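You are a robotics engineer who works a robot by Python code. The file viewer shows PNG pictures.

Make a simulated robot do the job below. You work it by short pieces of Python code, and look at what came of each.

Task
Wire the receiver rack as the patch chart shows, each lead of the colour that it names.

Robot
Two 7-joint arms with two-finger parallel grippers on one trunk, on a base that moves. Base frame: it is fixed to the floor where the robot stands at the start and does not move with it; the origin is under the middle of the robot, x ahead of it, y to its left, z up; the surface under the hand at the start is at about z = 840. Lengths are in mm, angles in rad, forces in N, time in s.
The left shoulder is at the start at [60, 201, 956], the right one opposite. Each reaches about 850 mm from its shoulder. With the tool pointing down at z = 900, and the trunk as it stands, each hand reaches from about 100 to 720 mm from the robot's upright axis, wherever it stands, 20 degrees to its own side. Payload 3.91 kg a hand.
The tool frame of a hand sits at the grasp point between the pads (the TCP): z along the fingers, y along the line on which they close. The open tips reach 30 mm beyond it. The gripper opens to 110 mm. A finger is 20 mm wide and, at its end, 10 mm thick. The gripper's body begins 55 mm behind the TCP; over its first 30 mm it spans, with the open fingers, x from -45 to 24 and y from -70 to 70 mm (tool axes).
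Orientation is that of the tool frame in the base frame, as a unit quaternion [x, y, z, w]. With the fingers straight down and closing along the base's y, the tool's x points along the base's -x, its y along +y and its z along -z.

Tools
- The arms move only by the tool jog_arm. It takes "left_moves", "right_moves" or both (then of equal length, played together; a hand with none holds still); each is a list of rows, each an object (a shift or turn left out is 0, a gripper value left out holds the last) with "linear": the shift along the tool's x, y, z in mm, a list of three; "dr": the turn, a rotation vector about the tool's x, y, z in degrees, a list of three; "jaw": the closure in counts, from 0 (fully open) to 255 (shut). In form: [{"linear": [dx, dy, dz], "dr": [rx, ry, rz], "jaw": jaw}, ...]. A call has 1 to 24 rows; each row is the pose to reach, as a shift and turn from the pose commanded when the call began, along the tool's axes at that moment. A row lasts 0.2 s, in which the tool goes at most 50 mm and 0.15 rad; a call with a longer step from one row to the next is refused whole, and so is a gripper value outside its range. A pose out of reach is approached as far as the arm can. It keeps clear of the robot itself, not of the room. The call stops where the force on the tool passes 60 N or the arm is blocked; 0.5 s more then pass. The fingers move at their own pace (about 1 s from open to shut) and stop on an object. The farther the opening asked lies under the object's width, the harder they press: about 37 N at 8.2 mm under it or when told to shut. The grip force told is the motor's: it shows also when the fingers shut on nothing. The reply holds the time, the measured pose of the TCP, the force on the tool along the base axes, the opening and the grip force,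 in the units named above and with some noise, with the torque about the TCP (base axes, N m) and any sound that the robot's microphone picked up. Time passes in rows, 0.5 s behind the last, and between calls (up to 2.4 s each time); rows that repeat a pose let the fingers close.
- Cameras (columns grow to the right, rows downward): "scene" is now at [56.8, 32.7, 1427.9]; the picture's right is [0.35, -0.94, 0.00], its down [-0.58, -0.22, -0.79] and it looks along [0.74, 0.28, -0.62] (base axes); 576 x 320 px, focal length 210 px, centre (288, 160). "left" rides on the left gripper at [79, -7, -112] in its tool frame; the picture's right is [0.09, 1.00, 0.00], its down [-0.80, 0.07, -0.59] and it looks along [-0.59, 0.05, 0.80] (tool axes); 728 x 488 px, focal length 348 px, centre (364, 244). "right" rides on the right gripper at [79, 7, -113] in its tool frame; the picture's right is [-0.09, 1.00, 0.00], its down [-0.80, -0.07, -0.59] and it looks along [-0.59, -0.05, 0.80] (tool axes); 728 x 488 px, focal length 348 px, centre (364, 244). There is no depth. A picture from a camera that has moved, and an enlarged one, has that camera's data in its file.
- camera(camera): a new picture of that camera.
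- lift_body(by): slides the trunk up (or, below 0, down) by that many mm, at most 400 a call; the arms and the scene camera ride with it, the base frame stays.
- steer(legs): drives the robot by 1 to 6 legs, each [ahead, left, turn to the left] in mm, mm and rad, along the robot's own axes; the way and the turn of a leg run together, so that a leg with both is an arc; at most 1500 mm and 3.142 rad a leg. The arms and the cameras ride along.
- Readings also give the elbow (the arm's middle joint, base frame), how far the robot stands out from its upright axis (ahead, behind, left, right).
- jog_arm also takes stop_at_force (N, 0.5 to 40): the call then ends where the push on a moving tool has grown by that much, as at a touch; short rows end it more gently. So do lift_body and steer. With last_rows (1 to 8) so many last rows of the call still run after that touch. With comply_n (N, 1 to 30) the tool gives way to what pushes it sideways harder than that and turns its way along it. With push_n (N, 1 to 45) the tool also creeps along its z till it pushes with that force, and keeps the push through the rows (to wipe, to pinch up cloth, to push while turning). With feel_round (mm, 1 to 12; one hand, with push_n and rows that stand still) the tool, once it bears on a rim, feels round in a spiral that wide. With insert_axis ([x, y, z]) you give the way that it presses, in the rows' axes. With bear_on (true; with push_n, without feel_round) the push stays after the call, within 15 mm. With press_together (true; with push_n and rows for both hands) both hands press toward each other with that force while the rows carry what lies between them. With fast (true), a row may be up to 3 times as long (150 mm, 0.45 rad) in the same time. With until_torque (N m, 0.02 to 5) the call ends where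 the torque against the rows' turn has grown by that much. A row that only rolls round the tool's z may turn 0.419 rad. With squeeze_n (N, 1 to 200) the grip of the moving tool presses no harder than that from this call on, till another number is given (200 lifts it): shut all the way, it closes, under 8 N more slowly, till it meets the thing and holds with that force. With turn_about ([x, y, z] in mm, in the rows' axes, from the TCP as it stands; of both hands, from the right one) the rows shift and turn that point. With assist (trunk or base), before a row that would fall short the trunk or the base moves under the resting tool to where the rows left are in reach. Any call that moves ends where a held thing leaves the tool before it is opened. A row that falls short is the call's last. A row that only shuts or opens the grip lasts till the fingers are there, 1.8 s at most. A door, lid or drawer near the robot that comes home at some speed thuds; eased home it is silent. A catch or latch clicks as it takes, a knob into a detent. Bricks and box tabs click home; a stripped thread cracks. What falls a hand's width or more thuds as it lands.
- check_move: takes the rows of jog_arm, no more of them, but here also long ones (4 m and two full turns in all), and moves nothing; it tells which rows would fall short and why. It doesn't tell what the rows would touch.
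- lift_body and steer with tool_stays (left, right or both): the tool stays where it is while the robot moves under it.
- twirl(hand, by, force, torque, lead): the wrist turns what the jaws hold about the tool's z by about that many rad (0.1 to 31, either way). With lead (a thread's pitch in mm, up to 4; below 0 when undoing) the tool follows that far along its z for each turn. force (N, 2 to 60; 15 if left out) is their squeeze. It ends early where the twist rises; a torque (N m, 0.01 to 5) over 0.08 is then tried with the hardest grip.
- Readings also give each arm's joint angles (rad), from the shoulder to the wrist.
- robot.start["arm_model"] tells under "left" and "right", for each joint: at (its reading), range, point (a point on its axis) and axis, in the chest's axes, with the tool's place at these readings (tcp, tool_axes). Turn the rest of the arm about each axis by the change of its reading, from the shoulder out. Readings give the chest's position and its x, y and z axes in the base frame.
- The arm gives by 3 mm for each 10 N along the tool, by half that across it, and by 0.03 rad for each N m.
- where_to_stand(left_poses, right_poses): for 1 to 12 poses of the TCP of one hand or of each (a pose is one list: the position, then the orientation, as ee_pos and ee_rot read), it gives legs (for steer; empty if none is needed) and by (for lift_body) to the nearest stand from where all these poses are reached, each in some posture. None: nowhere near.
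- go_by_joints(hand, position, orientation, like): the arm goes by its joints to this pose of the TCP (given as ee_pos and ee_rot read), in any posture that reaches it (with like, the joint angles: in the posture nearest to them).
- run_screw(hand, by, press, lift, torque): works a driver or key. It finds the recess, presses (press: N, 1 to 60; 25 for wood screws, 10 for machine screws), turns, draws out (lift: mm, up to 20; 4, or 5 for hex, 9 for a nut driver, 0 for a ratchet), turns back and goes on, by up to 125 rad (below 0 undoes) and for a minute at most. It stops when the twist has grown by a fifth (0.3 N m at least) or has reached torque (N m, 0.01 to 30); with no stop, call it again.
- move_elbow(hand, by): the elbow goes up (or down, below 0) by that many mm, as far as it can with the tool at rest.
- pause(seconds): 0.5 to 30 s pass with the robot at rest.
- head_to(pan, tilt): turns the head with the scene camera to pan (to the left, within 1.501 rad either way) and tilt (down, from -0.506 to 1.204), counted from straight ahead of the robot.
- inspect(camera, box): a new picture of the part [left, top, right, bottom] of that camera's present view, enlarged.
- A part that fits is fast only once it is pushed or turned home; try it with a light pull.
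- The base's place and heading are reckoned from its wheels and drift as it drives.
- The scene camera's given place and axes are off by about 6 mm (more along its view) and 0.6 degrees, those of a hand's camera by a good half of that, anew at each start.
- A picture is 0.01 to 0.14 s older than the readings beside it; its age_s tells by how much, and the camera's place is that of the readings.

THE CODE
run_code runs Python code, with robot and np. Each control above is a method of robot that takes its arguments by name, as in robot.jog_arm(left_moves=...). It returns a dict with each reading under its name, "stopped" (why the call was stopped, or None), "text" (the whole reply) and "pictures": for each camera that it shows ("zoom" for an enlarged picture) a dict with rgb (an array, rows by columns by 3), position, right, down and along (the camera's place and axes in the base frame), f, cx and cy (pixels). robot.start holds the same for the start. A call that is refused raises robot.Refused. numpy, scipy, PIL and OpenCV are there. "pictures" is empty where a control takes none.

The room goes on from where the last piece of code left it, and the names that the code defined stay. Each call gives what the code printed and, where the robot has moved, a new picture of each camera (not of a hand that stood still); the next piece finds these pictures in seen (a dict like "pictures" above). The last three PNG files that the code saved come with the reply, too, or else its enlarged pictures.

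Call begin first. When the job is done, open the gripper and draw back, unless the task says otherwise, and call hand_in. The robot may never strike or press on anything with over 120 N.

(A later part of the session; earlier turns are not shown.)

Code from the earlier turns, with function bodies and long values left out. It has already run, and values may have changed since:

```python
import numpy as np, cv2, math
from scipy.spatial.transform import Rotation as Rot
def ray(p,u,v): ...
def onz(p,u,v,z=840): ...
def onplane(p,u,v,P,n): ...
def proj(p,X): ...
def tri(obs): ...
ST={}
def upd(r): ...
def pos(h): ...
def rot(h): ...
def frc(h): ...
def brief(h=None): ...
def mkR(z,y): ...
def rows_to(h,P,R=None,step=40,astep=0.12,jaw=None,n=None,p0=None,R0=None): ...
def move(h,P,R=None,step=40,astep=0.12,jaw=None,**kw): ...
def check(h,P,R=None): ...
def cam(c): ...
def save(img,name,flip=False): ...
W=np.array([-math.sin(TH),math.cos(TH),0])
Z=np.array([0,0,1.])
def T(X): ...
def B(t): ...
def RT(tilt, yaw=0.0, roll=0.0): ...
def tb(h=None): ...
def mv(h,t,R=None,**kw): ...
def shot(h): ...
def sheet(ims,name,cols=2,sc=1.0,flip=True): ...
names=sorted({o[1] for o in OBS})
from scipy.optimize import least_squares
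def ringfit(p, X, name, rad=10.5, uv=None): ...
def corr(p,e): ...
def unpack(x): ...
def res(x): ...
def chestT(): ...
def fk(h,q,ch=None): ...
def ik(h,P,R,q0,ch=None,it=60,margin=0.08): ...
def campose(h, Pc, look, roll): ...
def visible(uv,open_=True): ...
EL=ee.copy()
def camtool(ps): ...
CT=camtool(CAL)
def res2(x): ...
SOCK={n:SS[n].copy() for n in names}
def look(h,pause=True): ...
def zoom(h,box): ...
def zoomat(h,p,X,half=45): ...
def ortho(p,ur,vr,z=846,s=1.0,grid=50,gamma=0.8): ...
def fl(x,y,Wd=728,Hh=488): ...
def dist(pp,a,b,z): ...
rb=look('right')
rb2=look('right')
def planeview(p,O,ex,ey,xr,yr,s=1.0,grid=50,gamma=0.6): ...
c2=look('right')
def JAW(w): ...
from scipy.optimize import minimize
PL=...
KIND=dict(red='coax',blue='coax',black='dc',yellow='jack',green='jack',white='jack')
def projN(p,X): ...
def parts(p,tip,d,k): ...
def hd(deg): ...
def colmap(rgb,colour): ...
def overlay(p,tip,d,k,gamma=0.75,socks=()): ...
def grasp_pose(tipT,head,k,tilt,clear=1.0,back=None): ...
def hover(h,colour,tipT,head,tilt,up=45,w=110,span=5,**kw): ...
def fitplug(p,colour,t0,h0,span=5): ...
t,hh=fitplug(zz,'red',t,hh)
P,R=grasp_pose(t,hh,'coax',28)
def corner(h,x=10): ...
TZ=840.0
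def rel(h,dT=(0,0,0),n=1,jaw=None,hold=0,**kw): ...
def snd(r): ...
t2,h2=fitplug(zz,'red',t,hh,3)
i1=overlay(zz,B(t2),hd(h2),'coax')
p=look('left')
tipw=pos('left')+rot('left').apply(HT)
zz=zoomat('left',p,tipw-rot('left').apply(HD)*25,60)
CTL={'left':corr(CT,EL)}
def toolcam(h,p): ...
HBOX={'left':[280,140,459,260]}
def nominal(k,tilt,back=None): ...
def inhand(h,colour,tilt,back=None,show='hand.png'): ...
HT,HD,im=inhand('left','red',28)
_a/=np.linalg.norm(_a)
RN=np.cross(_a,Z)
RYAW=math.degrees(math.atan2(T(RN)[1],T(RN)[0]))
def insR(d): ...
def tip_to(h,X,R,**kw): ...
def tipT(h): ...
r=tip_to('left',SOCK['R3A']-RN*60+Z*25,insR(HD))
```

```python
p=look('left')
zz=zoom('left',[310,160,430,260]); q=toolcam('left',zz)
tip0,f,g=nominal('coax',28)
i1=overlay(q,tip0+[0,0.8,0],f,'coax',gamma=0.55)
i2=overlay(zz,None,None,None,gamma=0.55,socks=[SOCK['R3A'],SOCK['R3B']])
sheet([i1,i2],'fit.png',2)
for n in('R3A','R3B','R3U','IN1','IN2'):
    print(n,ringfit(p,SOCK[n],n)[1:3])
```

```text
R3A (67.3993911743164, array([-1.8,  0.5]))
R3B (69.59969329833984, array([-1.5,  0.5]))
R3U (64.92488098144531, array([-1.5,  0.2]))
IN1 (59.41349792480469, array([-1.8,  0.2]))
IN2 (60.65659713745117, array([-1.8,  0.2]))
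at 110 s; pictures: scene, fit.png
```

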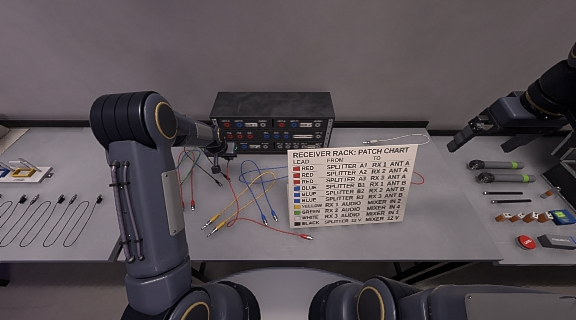

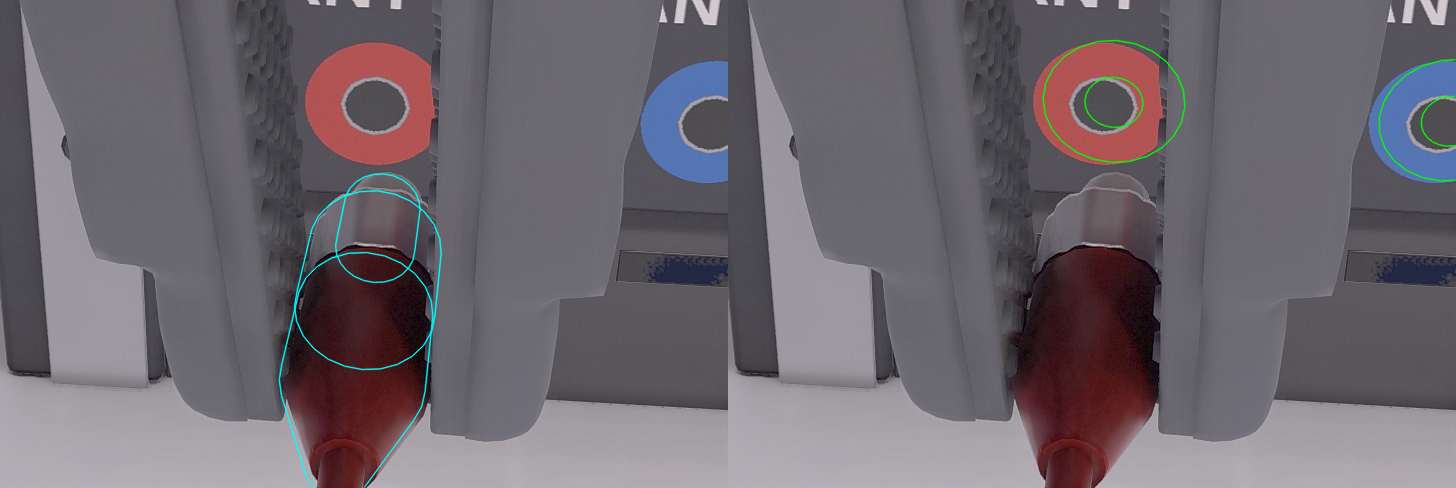

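```python
HT=tip0+[0,0.4,0]; HD=f.copy()
def toolpose(p):
    c=CTL[p['h']]; Mc=np.c_[c['right'],c['down'],c['along']]; Mp=np.c_[p['right'],p['down'],p['along']]
    R=Rot.from_matrix(Mp@Mc.T); return np.array(p['position'])-R.apply(c['position']),R
USED=set()
def visible2(uv):
    u,v=uv
    if not(25<u<703 and 25<v<238+ (u-110)*0.06): return False
    if 296<u<358 and v>150: return False
    if 385<u<462 and v>150: return False
    return True
def seesock(h,n,p=None,verbose=True):
    p=p or look(h); offs=[];own=None
    for m in names:
        if m in USED or np.linalg.norm(SOCK[m]-SOCK[n])>150: continue
        uv=proj(p,SOCK[m])
        if m==n or visible2(uv):
            _,sc,off,_=ringfit(p,SOCK[m],m)
            if sc>22 and np.abs(off).max()<3.2:
                offs.append((m,off,sc))
    if verbose: print([(m,o.tolist(),int(s)) for m,o,s in offs])
    off=np.median([o for m,o,s in offs],0) if offs else np.zeros(2)
    return SOCK[n]-off[0]*W-off[1]*Z,p
def relrows(h,p,X,n=1,R=None):
    # rows which take the held tip to X, reckoned in the frame of picture p
    P0,R0=toolpose(p); R=R or R0
    return rows_to(h,X-R.apply(HT),R,n=n,p0=P0,R0=R0)
def jog(h,rows,**kw):
    r=upd(robot.jog_arm(**{h+'_moves':rows},**kw)); snd(r)
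    if r['stopped']: print('stopped:',r['stopped'])
    return r
def tiperr(p,X):
    P0,R0=toolpose(p); d=R0.apply(HD); return T(P0+R0.apply(HT)-X),np.round(np.degrees(T(np.cross(RN,d))),1)
r=tip_to('left',SOCK['R3A']-RN*28,insR(HD),step=15)
X,p=seesock('left','R3A'); print(tiperr(p,X))
r=jog('left',relrows('left',p,X-RN*16,2,insR(HD)))
X,p=seesock('left','R3A'); print(tiperr(p,X))
zz=zoom('left',[310,160,430,260]); save(overlay(zz,toolpose(p)[0]+toolpose(p)[1].apply(HT),toolpose(p)[1].apply(HD),'coax',0.55,[X]),'fit.png',True)
```

```text
[('R3A', [-1.5, 0.25], 48), ('R3B', [-1.0, 0.25], 73), ('R3U', [-1.25, 0.25], 65)]
(array([-27.4,  -1.3,   1.3]), array([ 0. , -0.2, -0.2]))
[('R3A', [-1.25, 2.25], 31), ('R3B', [-0.25, 2.5], 71), ('R3U', [-0.25, 2.5], 63)]
(array([-17.7,   1.2,   1.5]), array([-0. ,  0.1,  0.2]))
at 113 s; pictures: scene, left, fit.png
```

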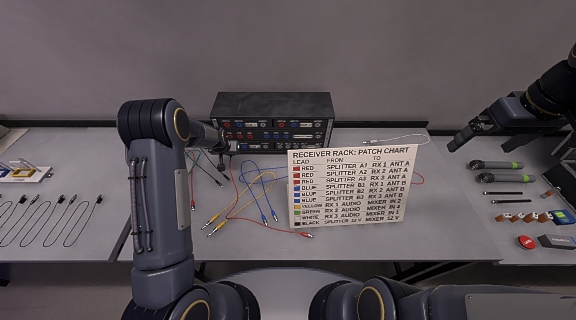

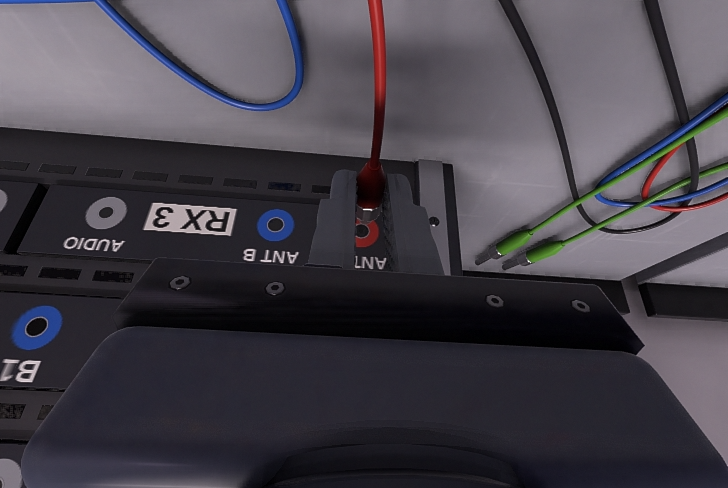

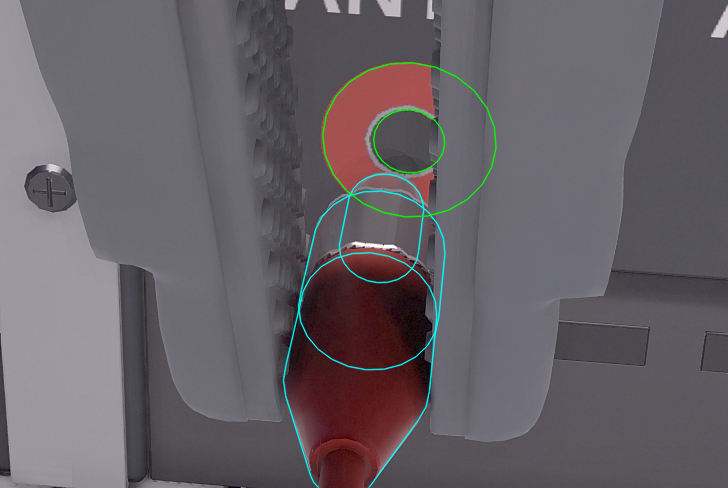

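```python
def locate(h,n,p=None,verbose=False):
    # returns the picture with its pose refitted to the socket rings
    p=p or look(h); ob=[]
    for m in names:
        if m in USED or m==n or np.linalg.norm(SOCK[m]-SOCK[n])>230: continue
        uv=proj(p,SOCK[m])
        if visible2(uv):
            uv2,sc,off,_=ringfit(p,SOCK[m],m)
            if sc>35 and np.abs(off).max()<3.2: ob.append((m,uv2))
    if len(ob)<2: print('few rings',len(ob))
    if not ob: return p
    f_=lambda e: np.concatenate([(proj(corr(p,e),SOCK[m])-uv)/0.35 for m,uv in ob]+[e[:3]/0.002,e[3:]/1.5])
    o=least_squares(f_,np.zeros(6),loss='soft_l1',f_scale=2)
    if verbose: print([m for m,_ in ob],np.round(o.x[3:],1).tolist(),np.round(o.x[:3]*1000,1).tolist(),round(float(np.sqrt(np.mean(o.fun[:-6]**2))),2))
    q=corr(p,o.x); q['e']=o.x; return q
X=SOCK['R3A']
for i in range(3):
    p=locate('left','R3A',verbose=True); print(tiperr(p,X),tipT('left')-T(X))
    r=jog('left',relrows('left',p,X-RN*(12,8,5)[i],1))
p=locate('left','R3A',verbose=True); print(tiperr(p,X),tipT('left')-T(X))
def showins(h,p,X,k,name='fit.png'):
    zz=zoom(h,[300,150,440,250] if h=='left' else [290,150,430,250]); zz=corr(zz,p.get('e',np.zeros(6))); P0,R0=toolpose(p)
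    im=overlay(zz,P0+R0.apply(HT),R0.apply(HD),k,0.55,[X])
    if name: save(im,name,True)
    return im
showins('left',p,X,'coax');
```

```text
['R3B', 'R3U'] [-0.6, 1.2, 0.8] [-0.4, 0.0, -0.2] 0.14
(array([-17.3,   0.7,   0.4]), array([ 0. , -0. ,  0.1])) [-16.6   1.7  -0.5]
['R3B', 'R3U'] [-0.3, 0.9, -1.3] [-0.2, -0.5, -0.1] 0.14
(array([-11.8,  -0.3,   0.6]), array([ 0. , -0.1,  0.1])) [-10.4   0.3  -0. ]
['R3B', 'R3U'] [-1.1, 2.0, -0.5] [-0.6, -0.5, -0.2] 0.07
(array([-8.5, -0.1,  0.1]), array([ 0. , -0. ,  0.2])) [-9.  -0.1 -1.1]
['R3B', 'R3U'] [-1.1, 0.5, -0.6] [-0.2, -0.5, 0.7] 0.29
(array([-4.4,  0.2, -0.3]), array([ 0. , -0.1,  0.1])) [-4.1  2.3  0.1]
at 118 s; pictures: scene, left, fit.png
```

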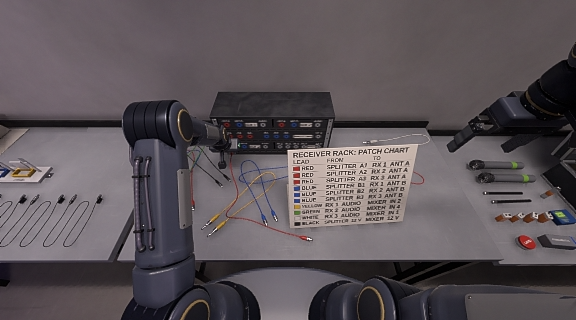

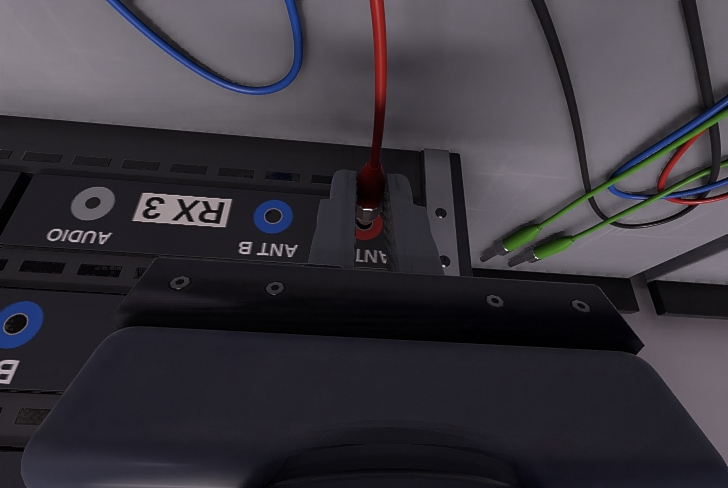

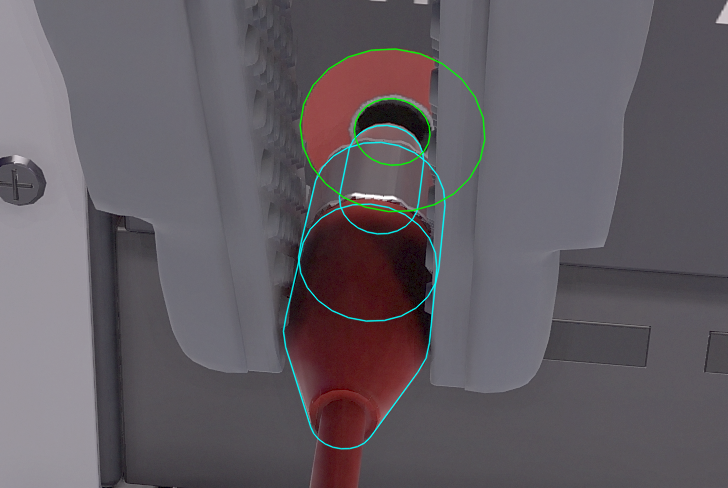

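```python
def axrows(dist,step=1.0,hold=0):
    n=max(1,int(math.ceil(abs(dist)/step))); return [{'linear':(HD*dist*(i+1)/n).tolist()} for i in range(n)]+[{'linear':(HD*dist).tolist()}]*hold
r=jog('left',axrows(17,1.0),stop_at_force=10); print(r['text'])
p=locate('left','R3A',verbose=True); print(tiperr(p,X),T(frc('left')))
showins('left',p,X,'coax');
```

```text
stopped: stopped in row 14 (left hand): the force on the tool changed by as much as was asked; the commanded pose now lies on the row's line, as far along as the tool got
clock: 121.2
left_ee_pos: [646.6, 712.1, 921.1]
left_ee_rot: [-0.078, 0.968, 0.018, 0.239]
left_force: [-0.7, -1.0, -1.5]
left_moment: [-0.02, 0.05, -0.04]
left_grip_width: 12.5
left_gripper_force: 36.8
left_joint angles: [-0.15, 0.979, -0.391, 1.401, 0.042, 0.29, -0.115]
left_elbow: [338.6, 653.3, 1326.0]
right_ee_pos: [453.5, 11.0, 1281.6]
right_ee_rot: [-0.078, 0.993, 0.007, 0.084]
right_force: [-0.7, 0.2, -0.1]
right_moment: [0.0, 0.02, 0.0]
right_grip_width: 109.8
right_gripper_force: 0.0
right_joint angles: [0.171, -0.112, -0.148, 1.456, -0.288, 1.517, -0.37]
right_elbow: [113.9, 72.2, 1450.4]
left joints allow a turn about the tool's z of: [3.665, -3.84]
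trunk travel left (down, up): [-579.0, 11.0]
robot x, y, heading: [40.2, 372.7, 0.161]
stands out: [675.0, 287.0, 291.0, 496.0]
chest position: [43.2, 373.7, 1135.7]
chest axes: [[0.9868, 0.1619, -0.0018], [-0.1619, 0.9868, 0.0005], [0.0018, -0.0002, 1.0]]
head pan, tilt: [0.002, 0.899]
stopped in row 14 (left hand): the force on the tool changed by as much as was asked; the commanded pose now lies on the row's line, as far along as the tool got
['R3B', 'R3U'] [0.5, 1.6, -0.1] [-0.5, -0.0, 0.6] 0.31
(array([ 3.4,  0. , -0.4]), array([-0. ,  0.3, -0. ])) [-0.3 -1.3 -0.4]
at 122 s; pictures: scene, left, fit.png
```

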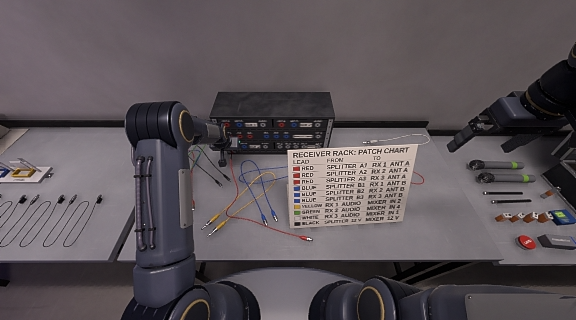

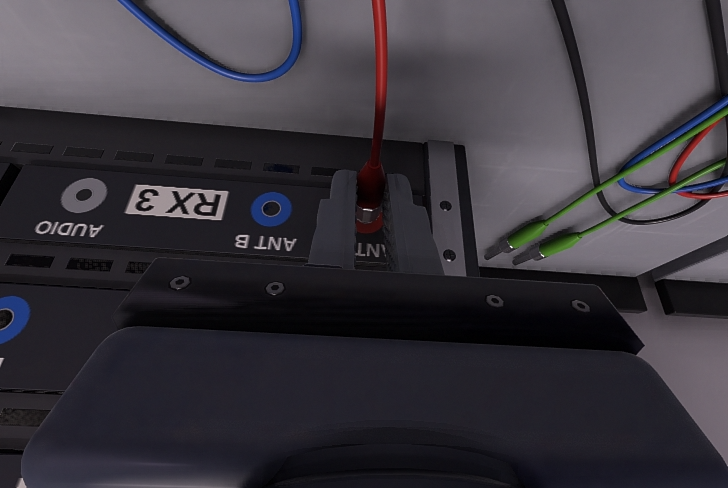

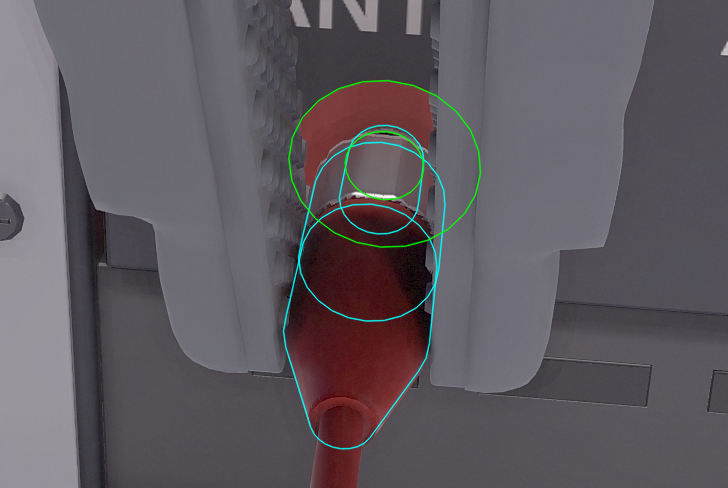

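```python
r=jog('left',[{'linear':(HD*s+g*0.4).tolist()} for s in np.arange(1,13.1,1)],stop_at_force=20); print([l for l in r['text'].split('\n') if l.startswith(('left_force','left_moment','left_grip','clock'))], set(r.keys())-set(robot.start.keys()))
p=locate('left','R3A',verbose=True); print(tiperr(p,X),T(frc('left')))
showins('left',p,X,'coax');
```

```text
SOUND ['heard: snap']
['clock: 124.5', 'left_force: [-17.5, -4.6, 4.9]', 'left_moment: [-0.12, 0.33, -0.09]', 'left_grip_width: 12.5', 'left_gripper_force: 37.4'] {"left joints allow a turn about the tool's z of", 'heard'}
['R3B', 'R3U'] [-1.0, -0.0, -0.7] [0.0, -0.5, 0.8] 0.27
(array([ 8.3,  0. , -0.4]), array([-0. ,  1.5, -0.1])) [-19.6  -1.4   2.9]
at 125 s; pictures: scene, left, fit.png
```

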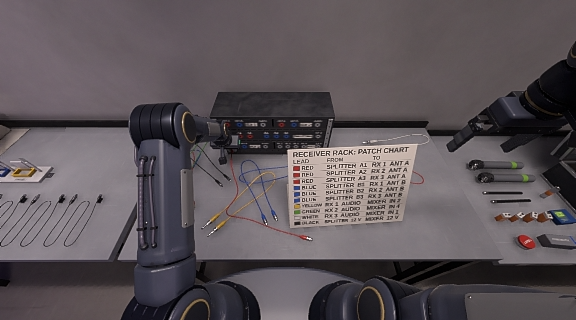

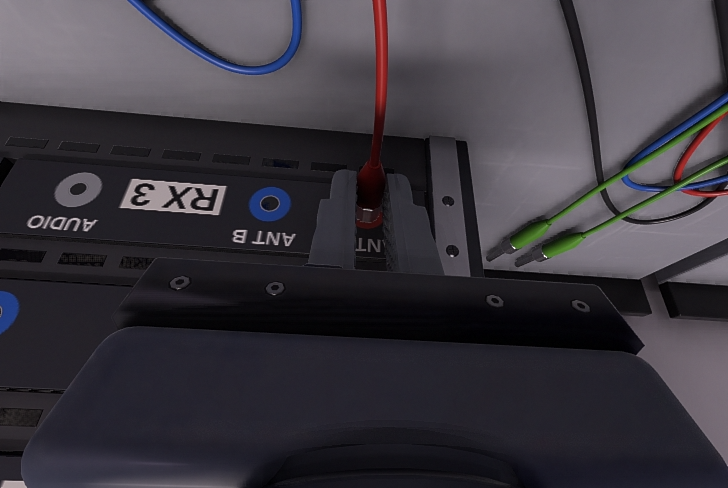

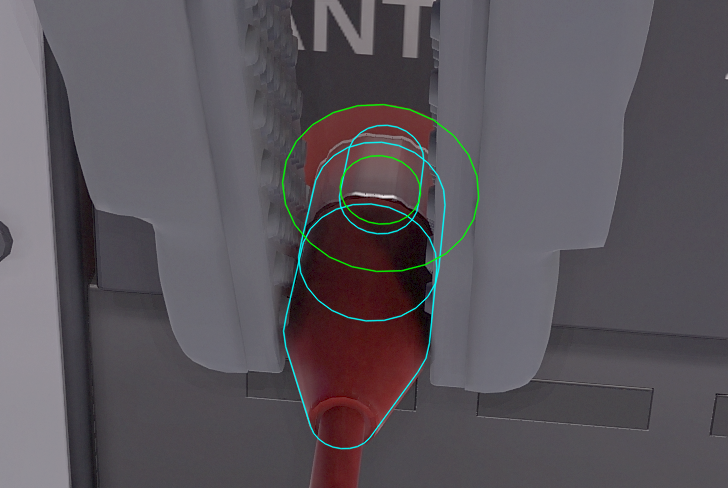

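```python
for s in(-4,-1.5,-1.2):
    r=jog('left',axrows(s,1.0,hold=2)); p=locate('left','R3A'); print(s,tiperr(p,X),T(frc('left')))
```

```text
-4 (array([ 7.7,  0.2, -0. ]), array([-0. ,  1.3, -0. ])) [-11.2  -2.    1.2]
-1.5 (array([ 8.2, -0. , -0.4]), array([-0. ,  0.9, -0. ])) [-6.4 -1.5 -0.2]
-1.2 (array([ 8.1,  0.1, -0.1]), array([-0. ,  0.6, -0.1])) [-5.4 -1.9 -0.5]
at 130 s; pictures: scene
```

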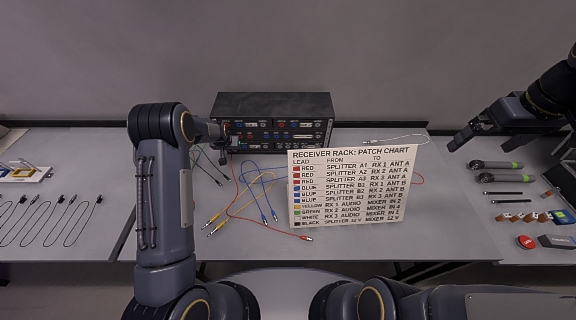

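```python
for s in(-2.5,-1.7):
    r=jog('left',axrows(s,1.0,hold=2)); p=locate('left','R3A'); print(s,tiperr(p,X),T(frc('left')))
r=jog('left',axrows(2,1.0,hold=1)); print(T(frc('left')))
r=rel('left',jaw=JAW(24),hold=2); snd(r); tb('left')
r=rel('left',(-12,0,22),n=3); snd(r)
r=rel('left',(-50,0,40),n=3); snd(r)
USED.add('R3A')
r=mv('left',[660,700,960],RT(35,-45)); tb('left'); p=look('left')
zz=zoomat('left',p,X-RN*20,45); save(overlay(zz,X+RN*10,RN,'coax',0.7),'fit.png',True)
```

```text
-2.5 (array([ 7.8,  0.2, -0. ]), array([-0. ,  0.4, -0.1])) [ 1.1 -1.1 -1.8]
-1.7 (array([ 7.9,  0.2, -0. ]), array([-0. ,  0.1, -0.1])) [ 5.1 -2.6 -2.4]
[ 3.1  0.4 -1.3]
left T [753.2 601.7 921. ] z [0.465, 0.002, -0.885] y [-0.006, 1.0, -0.001] F [0.8 0.3 0.1] w 24.9 gf 0.0 q [-0.15, 0.99, -0.39, 1.39, 0.04, 0.3, -0.11] elb [ 436.4  590.5 1324.9]
left T [659.6 700.5 959.7] z [0.414, -0.405, -0.815] y [0.705, 0.709, 0.006] F [ 0.1 -0.   0.1] w 24.9 gf 0.1 q [0.78, 0.75, 0.48, 1.53, -0.08, 0.58, -1.27] elb [ 323.5  805.4 1311.6]
at 139 s; pictures: scene, left, fit.png
```

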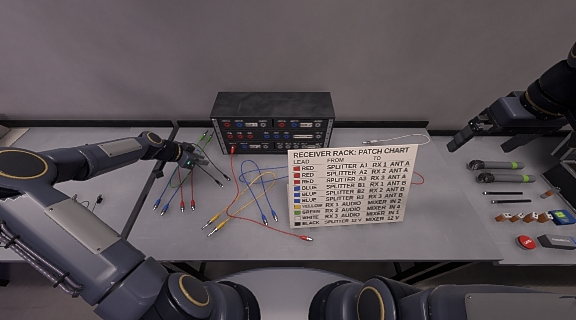

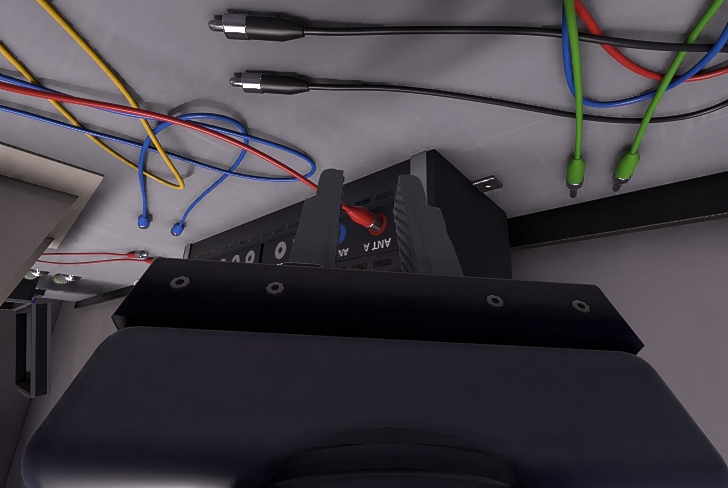

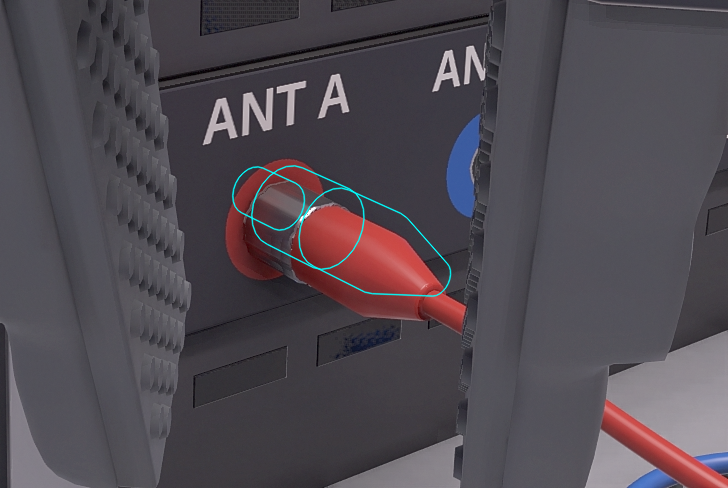

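```python
def heard(r): return r.get('heard')
def grab(h,colour,t,hh,tilt,w=27,back=None):
    global HT,HD,HG,HK,HCOL,HTILT
    k=KIND[colour]; P,R=grasp_pose(t,hh,k,tilt,clear=0,back=back)
    r=move(h,P+Z*24,R,jaw=JAW(w),step=20)
    r=move(h,P+Z*9,R,step=5,stop_at_force=4)
    if r['stopped']: print('EARLY TOUCH',corner(h)); return False
    r=move(h,P-Z*5,R,step=2,stop_at_force=3)
    c=corner(h); print('touch at',c,'aim',T(P+R.apply([10,0,30])))
    if c[2]>TZ+2.5: print('HIGH'); return False
    r=rel(h,(0,0,0.5)); r=rel(h,jaw=255,hold=2); wd=ST[h+'_grip_width']; print('width',wd)
    tip0,HD,HG=nominal(k,tilt,back); HT=tip0+[0,YOFF[h],0]; HK=k; HCOL=colour; HTILT=tilt
    r=rel(h,(0,0,40),n=4); snd(r); print('width',ST[h+'_grip_width'],'F',T(frc(h)))
    save(handview(h),'hand.png',True)
    return 10<wd<15
YOFF={'left':0.4,'right':0.0}
def handview(h):
    zz=zoom(h,[300,150,440,250] if HK!='jack' else [290,150,450,265]); return overlay(toolcam(h,zz),HT,HD,HK,0.6)
def approach(h,n,steps=(14,8,4.5)):
    X=SOCK[n]; R=insR(HD)
    r=tip_to(h,X-RN*50+Z*10,R,step=25)
    r=tip_to(h,X-RN*24,R,step=12,stop_at_force=6)
    if r['stopped']: return None
    for s in steps:
        p=locate(h,n); r=jog(h,relrows(h,p,X-RN*s,1))
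    for it in range(3):
        p=locate(h,n,verbose=(it==0)); e_,a_=tiperr(p,X); print(e_,a_)
        if np.hypot(e_[1],e_[2])<0.6 or it==2: break
        r=jog(h,relrows(h,p,X-RN*steps[-1],1))
    showins(h,p,X,HK,'aim.png'); return p
def push(h,n,p,F=20):
    X=SOCK[n]; e_,_=tiperr(p,X); pin=PL[HK]['pin']; tot=-e_[0]+pin-2+F/2.1+1
    r=jog(h,axrows(tot,max(1.2,tot/23.5)),stop_at_force=F); snap=heard(r)
    p=locate(h,n); e_,a_=tiperr(p,X); print('after push',e_,a_,'F',T(frc(h)),'heard',snap)
    return snap,p
def release(h,n,pull=3.0,w=23):
    X=SOCK[n]; fu=T(frc(h))[0]
    r=jog(h,axrows((fu-pull)/2.1,1.5,hold=2)); snap=heard(r); fu=T(frc(h))[0]
    if fu<pull-1.5: r=jog(h,axrows((fu-pull)/2.1,1.5,hold=2)); fu=T(frc(h))[0]
    p=locate(h,n); e_,a_=tiperr(p,X); print('pull test',e_,'F',T(frc(h)))
    if e_[0]<PL[HK]['pin']-3.5: print('NOT HOLDING'); return False
    r=jog(h,axrows(fu/2.1,1.5,hold=1))
    r=rel(h,jaw=JAW(w),hold=1); snd(r)
    r=rel(h,(-12,0,22),n=3); snd(r)
    r=rel(h,(-45,0,40),n=3); snd(r); USED.add(n); return True
def top(name='top.png',ur=(310,900),vr=(150,930),s=1.0):
    sc=look('scene',False)
    cs=projN(sc,np.array([B([u,v,846]) for u in ur for v in vr])); lo=np.maximum(cs.min(0),0); hi=np.minimum(cs.max(0),[576,320])
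    zz=zoom('scene',[lo[0],lo[1],hi[0],hi[1]]); im=ortho(zz,ur,vr,847,s)
    if name: save(im,name)
    return im
r=mv('left',[520,620,1030],RT(20,-60))
r=mv('left',[400,440,1000],RT(10,-100),jaw=0); tb('left'); p=look('left')
save(ortho(p,(320,500),(220,460),z=847,s=0.35),'o1.png')
```

```text
left T [ 399.9  441.8 1000.4] z [-0.034, -0.169, -0.985] y [0.985, -0.172, -0.004] F [-0.9  0.5  0.1] w 109.7 gf 0.2 q [0.02, 0.44, 0.5, 2.28, -0.59, 0.67, -0.79] elb [ 300.1  674.5 1421.1]
at 143 s; pictures: scene, left, o1.png
```

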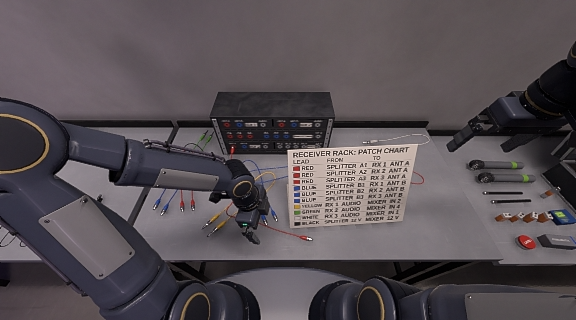

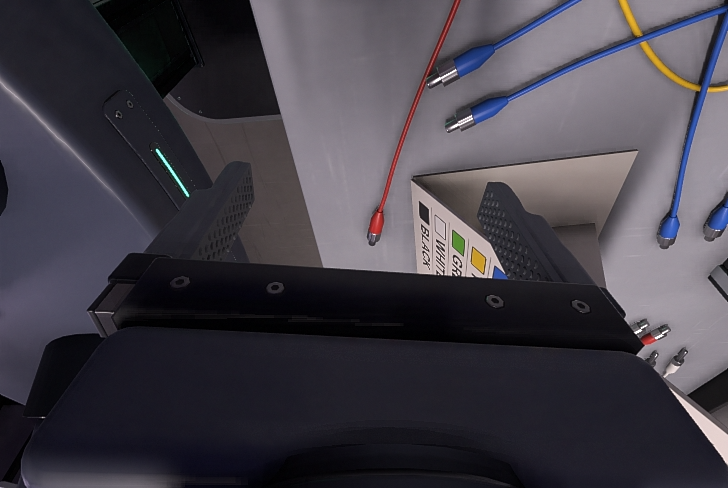

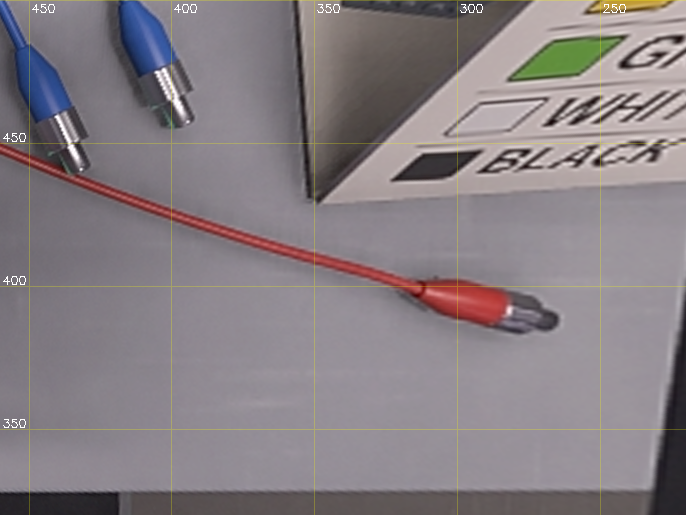

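```python
t,hh=hover('left','red',[388,267,847],-103,28,up=60,w=45)
ok=grab('left','red',t,hh,28); print(ok)
```

```text
plug [387.6 266.7 847. ] -104.3
left T [396.1 302.2 932.1] z [-0.111, -0.462, -0.88] y [0.972, -0.234, -0.0] F [-0.1 -0.8  0.1] w 45.3 gf 0.0 q [-0.16, 0.89, 0.43, 2.15, -0.7, 0.25, -0.66] elb [ 417.1  600.2 1350.8]
stopped: stopped in row 7 (left hand): the force on the tool changed by as much as was asked; the commanded pose now lies on the row's line, as far along as the tool got
touch at [396.  298.5 839.3] aim [395.6 298.2 840. ]
width 12.2
width 12.2 F [-0.3 -0.2  0.5]
True
at 152 s; pictures: scene, left, fit.png, hand.png
```

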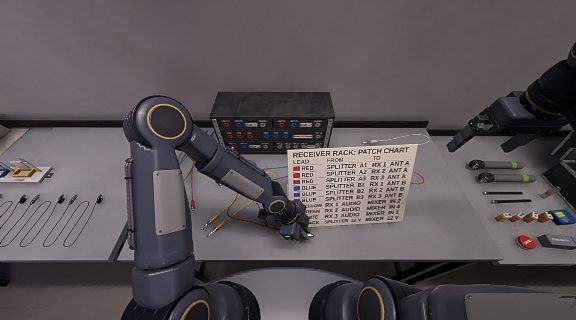

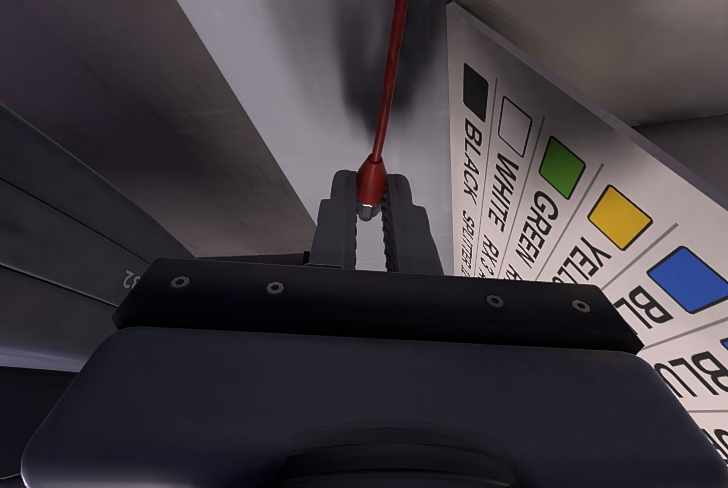

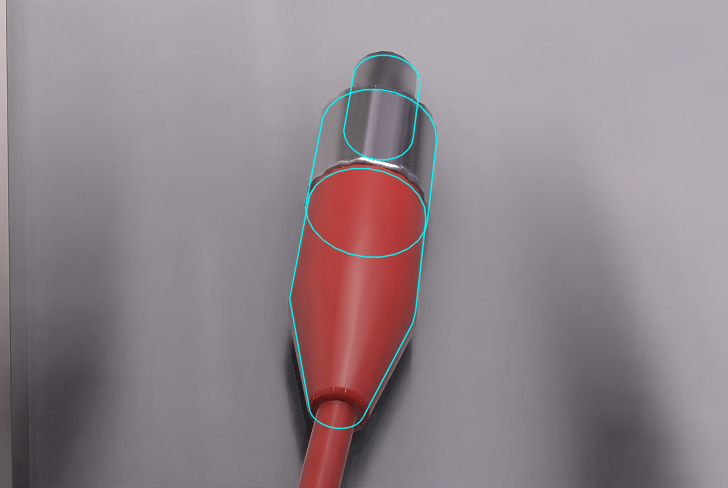

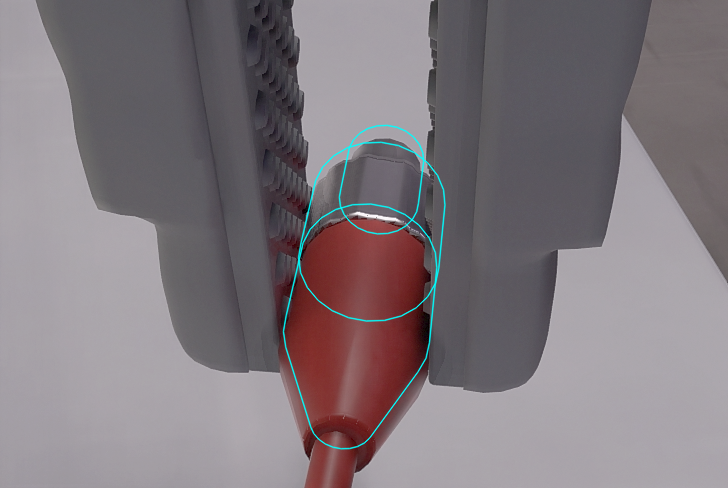

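```python
PL['coax']['back']=23.5
def adjust(px,py=0,h='left',share=0.7):
    # px: how far the real tip lies below the drawn one in the hand view (pixels); py: to the right
    global HT
    zz=zoom(h,[300,150,440,250] if HK!='jack' else [290,150,450,265]); q=toolcam(h,zz)
    a=(proj(q,HT-HD)-proj(q,HT))[1]; b=(proj(q,HT-HG)-proj(q,HT))[1]; c=(proj(q,HT+[0,1,0])-proj(q,HT))[0]
    HT=HT-HD*share*(-px)/a-HG*(1-share)*(-px)/b+np.array([0,1.,0])*(-py)/c
    print('HT',HT,'along',round(share*px/a,1),'up',round((1-share)*px/b,1)); save(overlay(q,HT,HD,HK,0.6),'hand.png',True)
adjust(14,0)
r=mv('left',[385,420,1000],RT(28,-85)); snd(r)
r=mv('left',[560,520,1030],RT(28,-25)); snd(r); tb('left')
p=approach('left','A3')
```

```text
HT [-19.8   0.4  38.5] along -2.2 up -0.5
left T [ 558.6  521.7 1032.2] z [0.425, -0.195, -0.884] y [0.417, 0.909, -0.0] F [ 1.2 -0.4 -0.6] w 12.2 gf 36.9 q [-0.1, 0.36, 0.0, 2.11, -0.59, 0.29, 0.12] elb [ 275.3  664.4 1435.3]
['A1', 'B1', 'B2', 'B3', 'IN1', 'IN2', 'IN3', 'R3B', 'R3U'] [-0.1, 1.1, -1.5] [-0.5, -0.6, -0.2] 0.13
[-4.8 -0.1 -0.8] [ 0.  -0.1 -0.1]
[-4.6 -0.7  0.5] [ 0.  -0.1 -0.1]
[-4.6 -0.3 -0.4] [ 0.  -0.1 -0.1]
at 165 s; pictures: scene, left, hand.png, aim.png
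```

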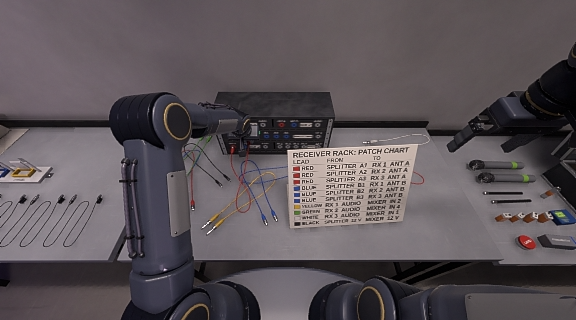

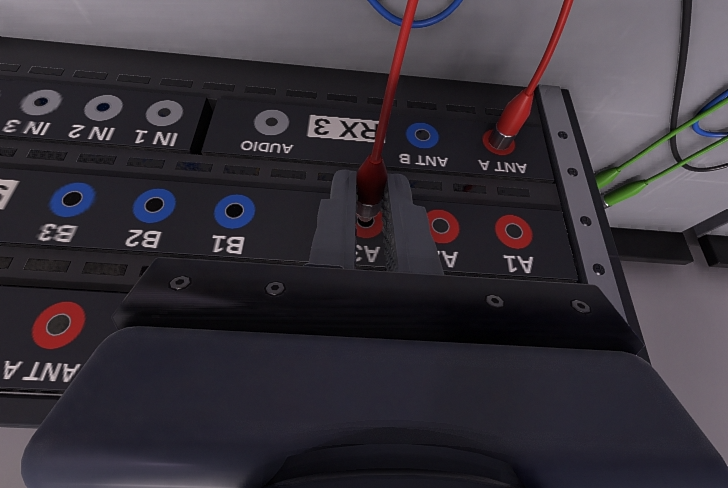

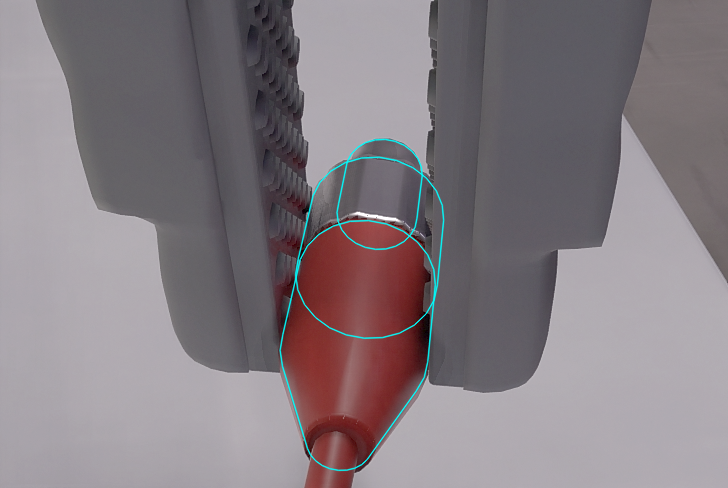

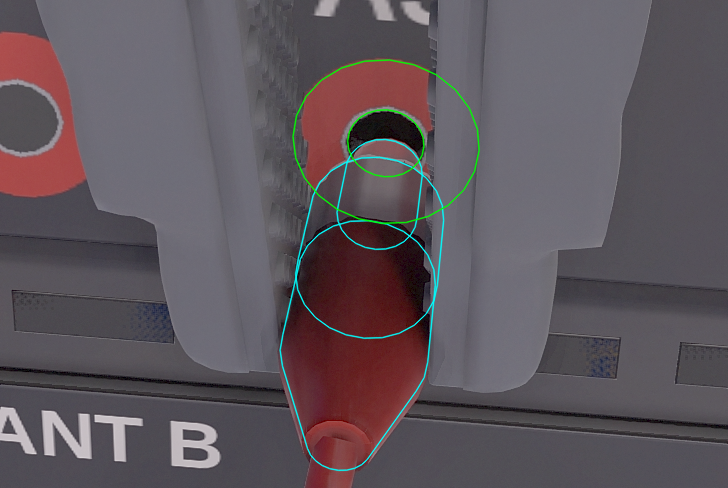

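```python
snap,p=push('left','A3',p)
showins('left',p,SOCK['A3'],HK,'in.png')
if snap: ok=release('left','A3'); print(ok)
```

```text
SOUND ['heard: snap']
stopped: stopped in row 20 (left hand): the force on the tool changed by as much as was asked; the commanded pose now lies on the row's line, as far along as the tool got
after push [ 9.4  0.  -0.3] [-0.   0.6 -0. ] F [-5.  -0.7  1.2] heard snap
pull test [ 9.3  0.  -0.2] F [ 4.8 -0.4 -1.9]
True
at 176 s; pictures: scene, left, in.png
```

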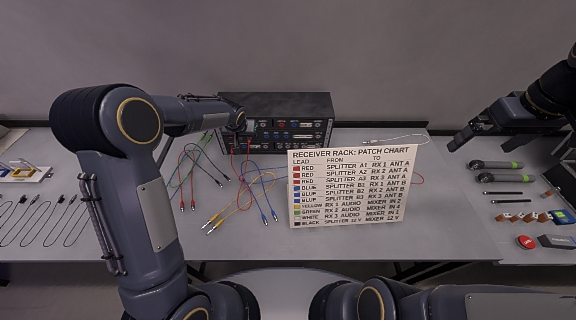

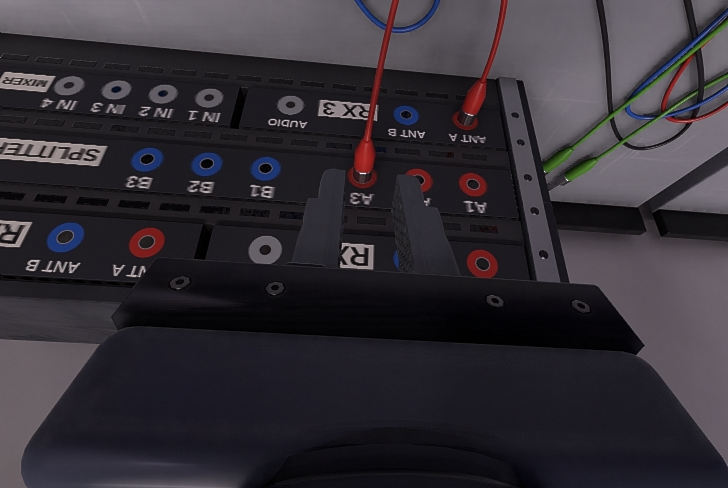

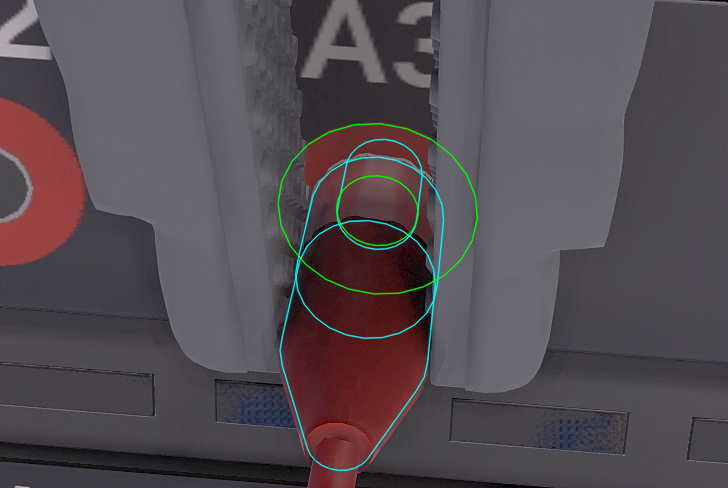

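```python
r=mv('left',[560,600,1130],RT(20,-40))
P,R=campose('left',B([470,640,1230]),B([560,200,1020]),0)
r=move('left',P,R,jaw=0); tb('left'); c3=look('left')
r=mv('right',[600,130,1300],RT(-5)); tb('right'); c4=look('right')
sheet([c3,c4],'z.png',2,flip=False)
```

```text
left T [ 497.6  506.3 1213.3] z [0.149, -0.73, -0.667] y [0.988, 0.141, 0.067] F [ 1.4  0.2 -0.3] w 109.5 gf 0.0 q [0.29, 0.05, 0.27, 1.87, 0.52, 1.13, -1.72] elb [ 173.8  687.  1449.9]
right T [ 599.6  130.2 1301.4] z [-0.082, 0.001, -0.997] y [0.003, 1.0, 0.0] F [-0.2  0.3  0.4] w 109.8 gf 0.0 q [-0.16, 0.49, 0.08, 0.88, -0.38, 1.92, 0.16] elb [ 315.3   84.5 1425.1]
at 183 s; pictures: scene, right, left, z.png
```

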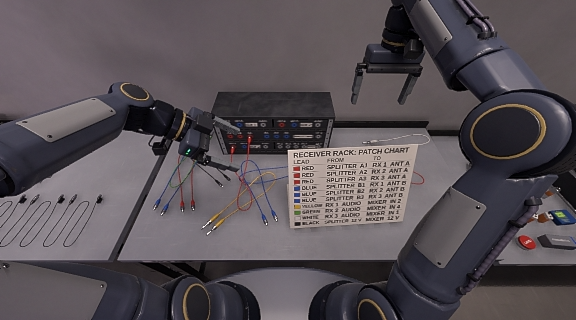

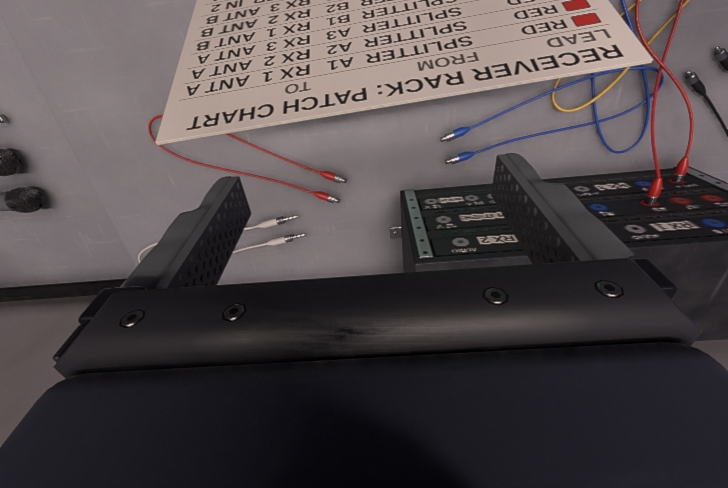

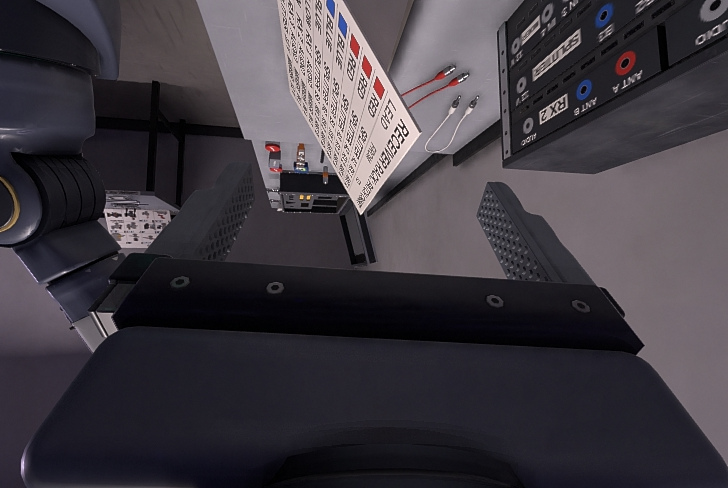

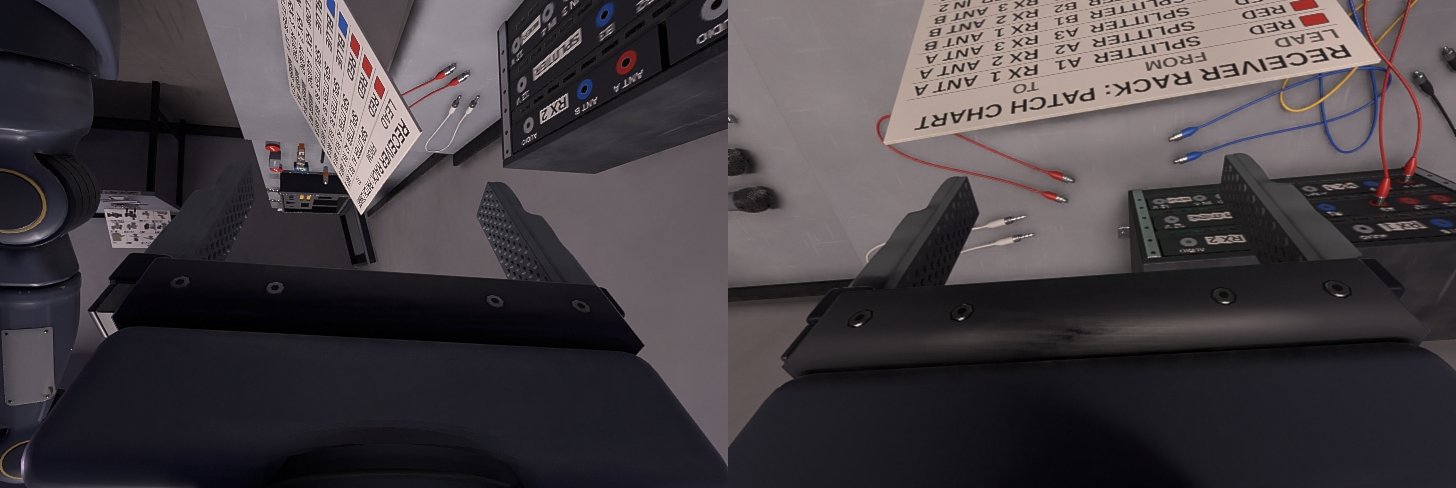

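```python
zr1=zoom('right',[195,150,285,240]); zr2=zoom('right',[460,130,550,220])
zr3=zoom('right',[395,165,515,265])
g_=lambda z_: np.clip(255*(z_['rgb']/255.)**0.5,0,255).astype(np.uint8)
sheet([g_(zr1),g_(zr2)],'tips.png',2,flip=False)
RV=[rb,rb2,c2,c4]
ims=[]
for p in RV:
    im=np.clip(255*(p['rgb']/255.)**0.6,0,255).astype(np.uint8)
    for n in names:
        uv=proj(p,SOCK[n]); cv2.circle(im,(int(uv[0]),int(uv[1])),1,(0,255,0),-1)
    ims.append(im[:280,380:])
sheet(ims,'cal.png',2,sc=2,flip=False)
```

```text
at 183 s; pictures: tips.png, cal.png
```

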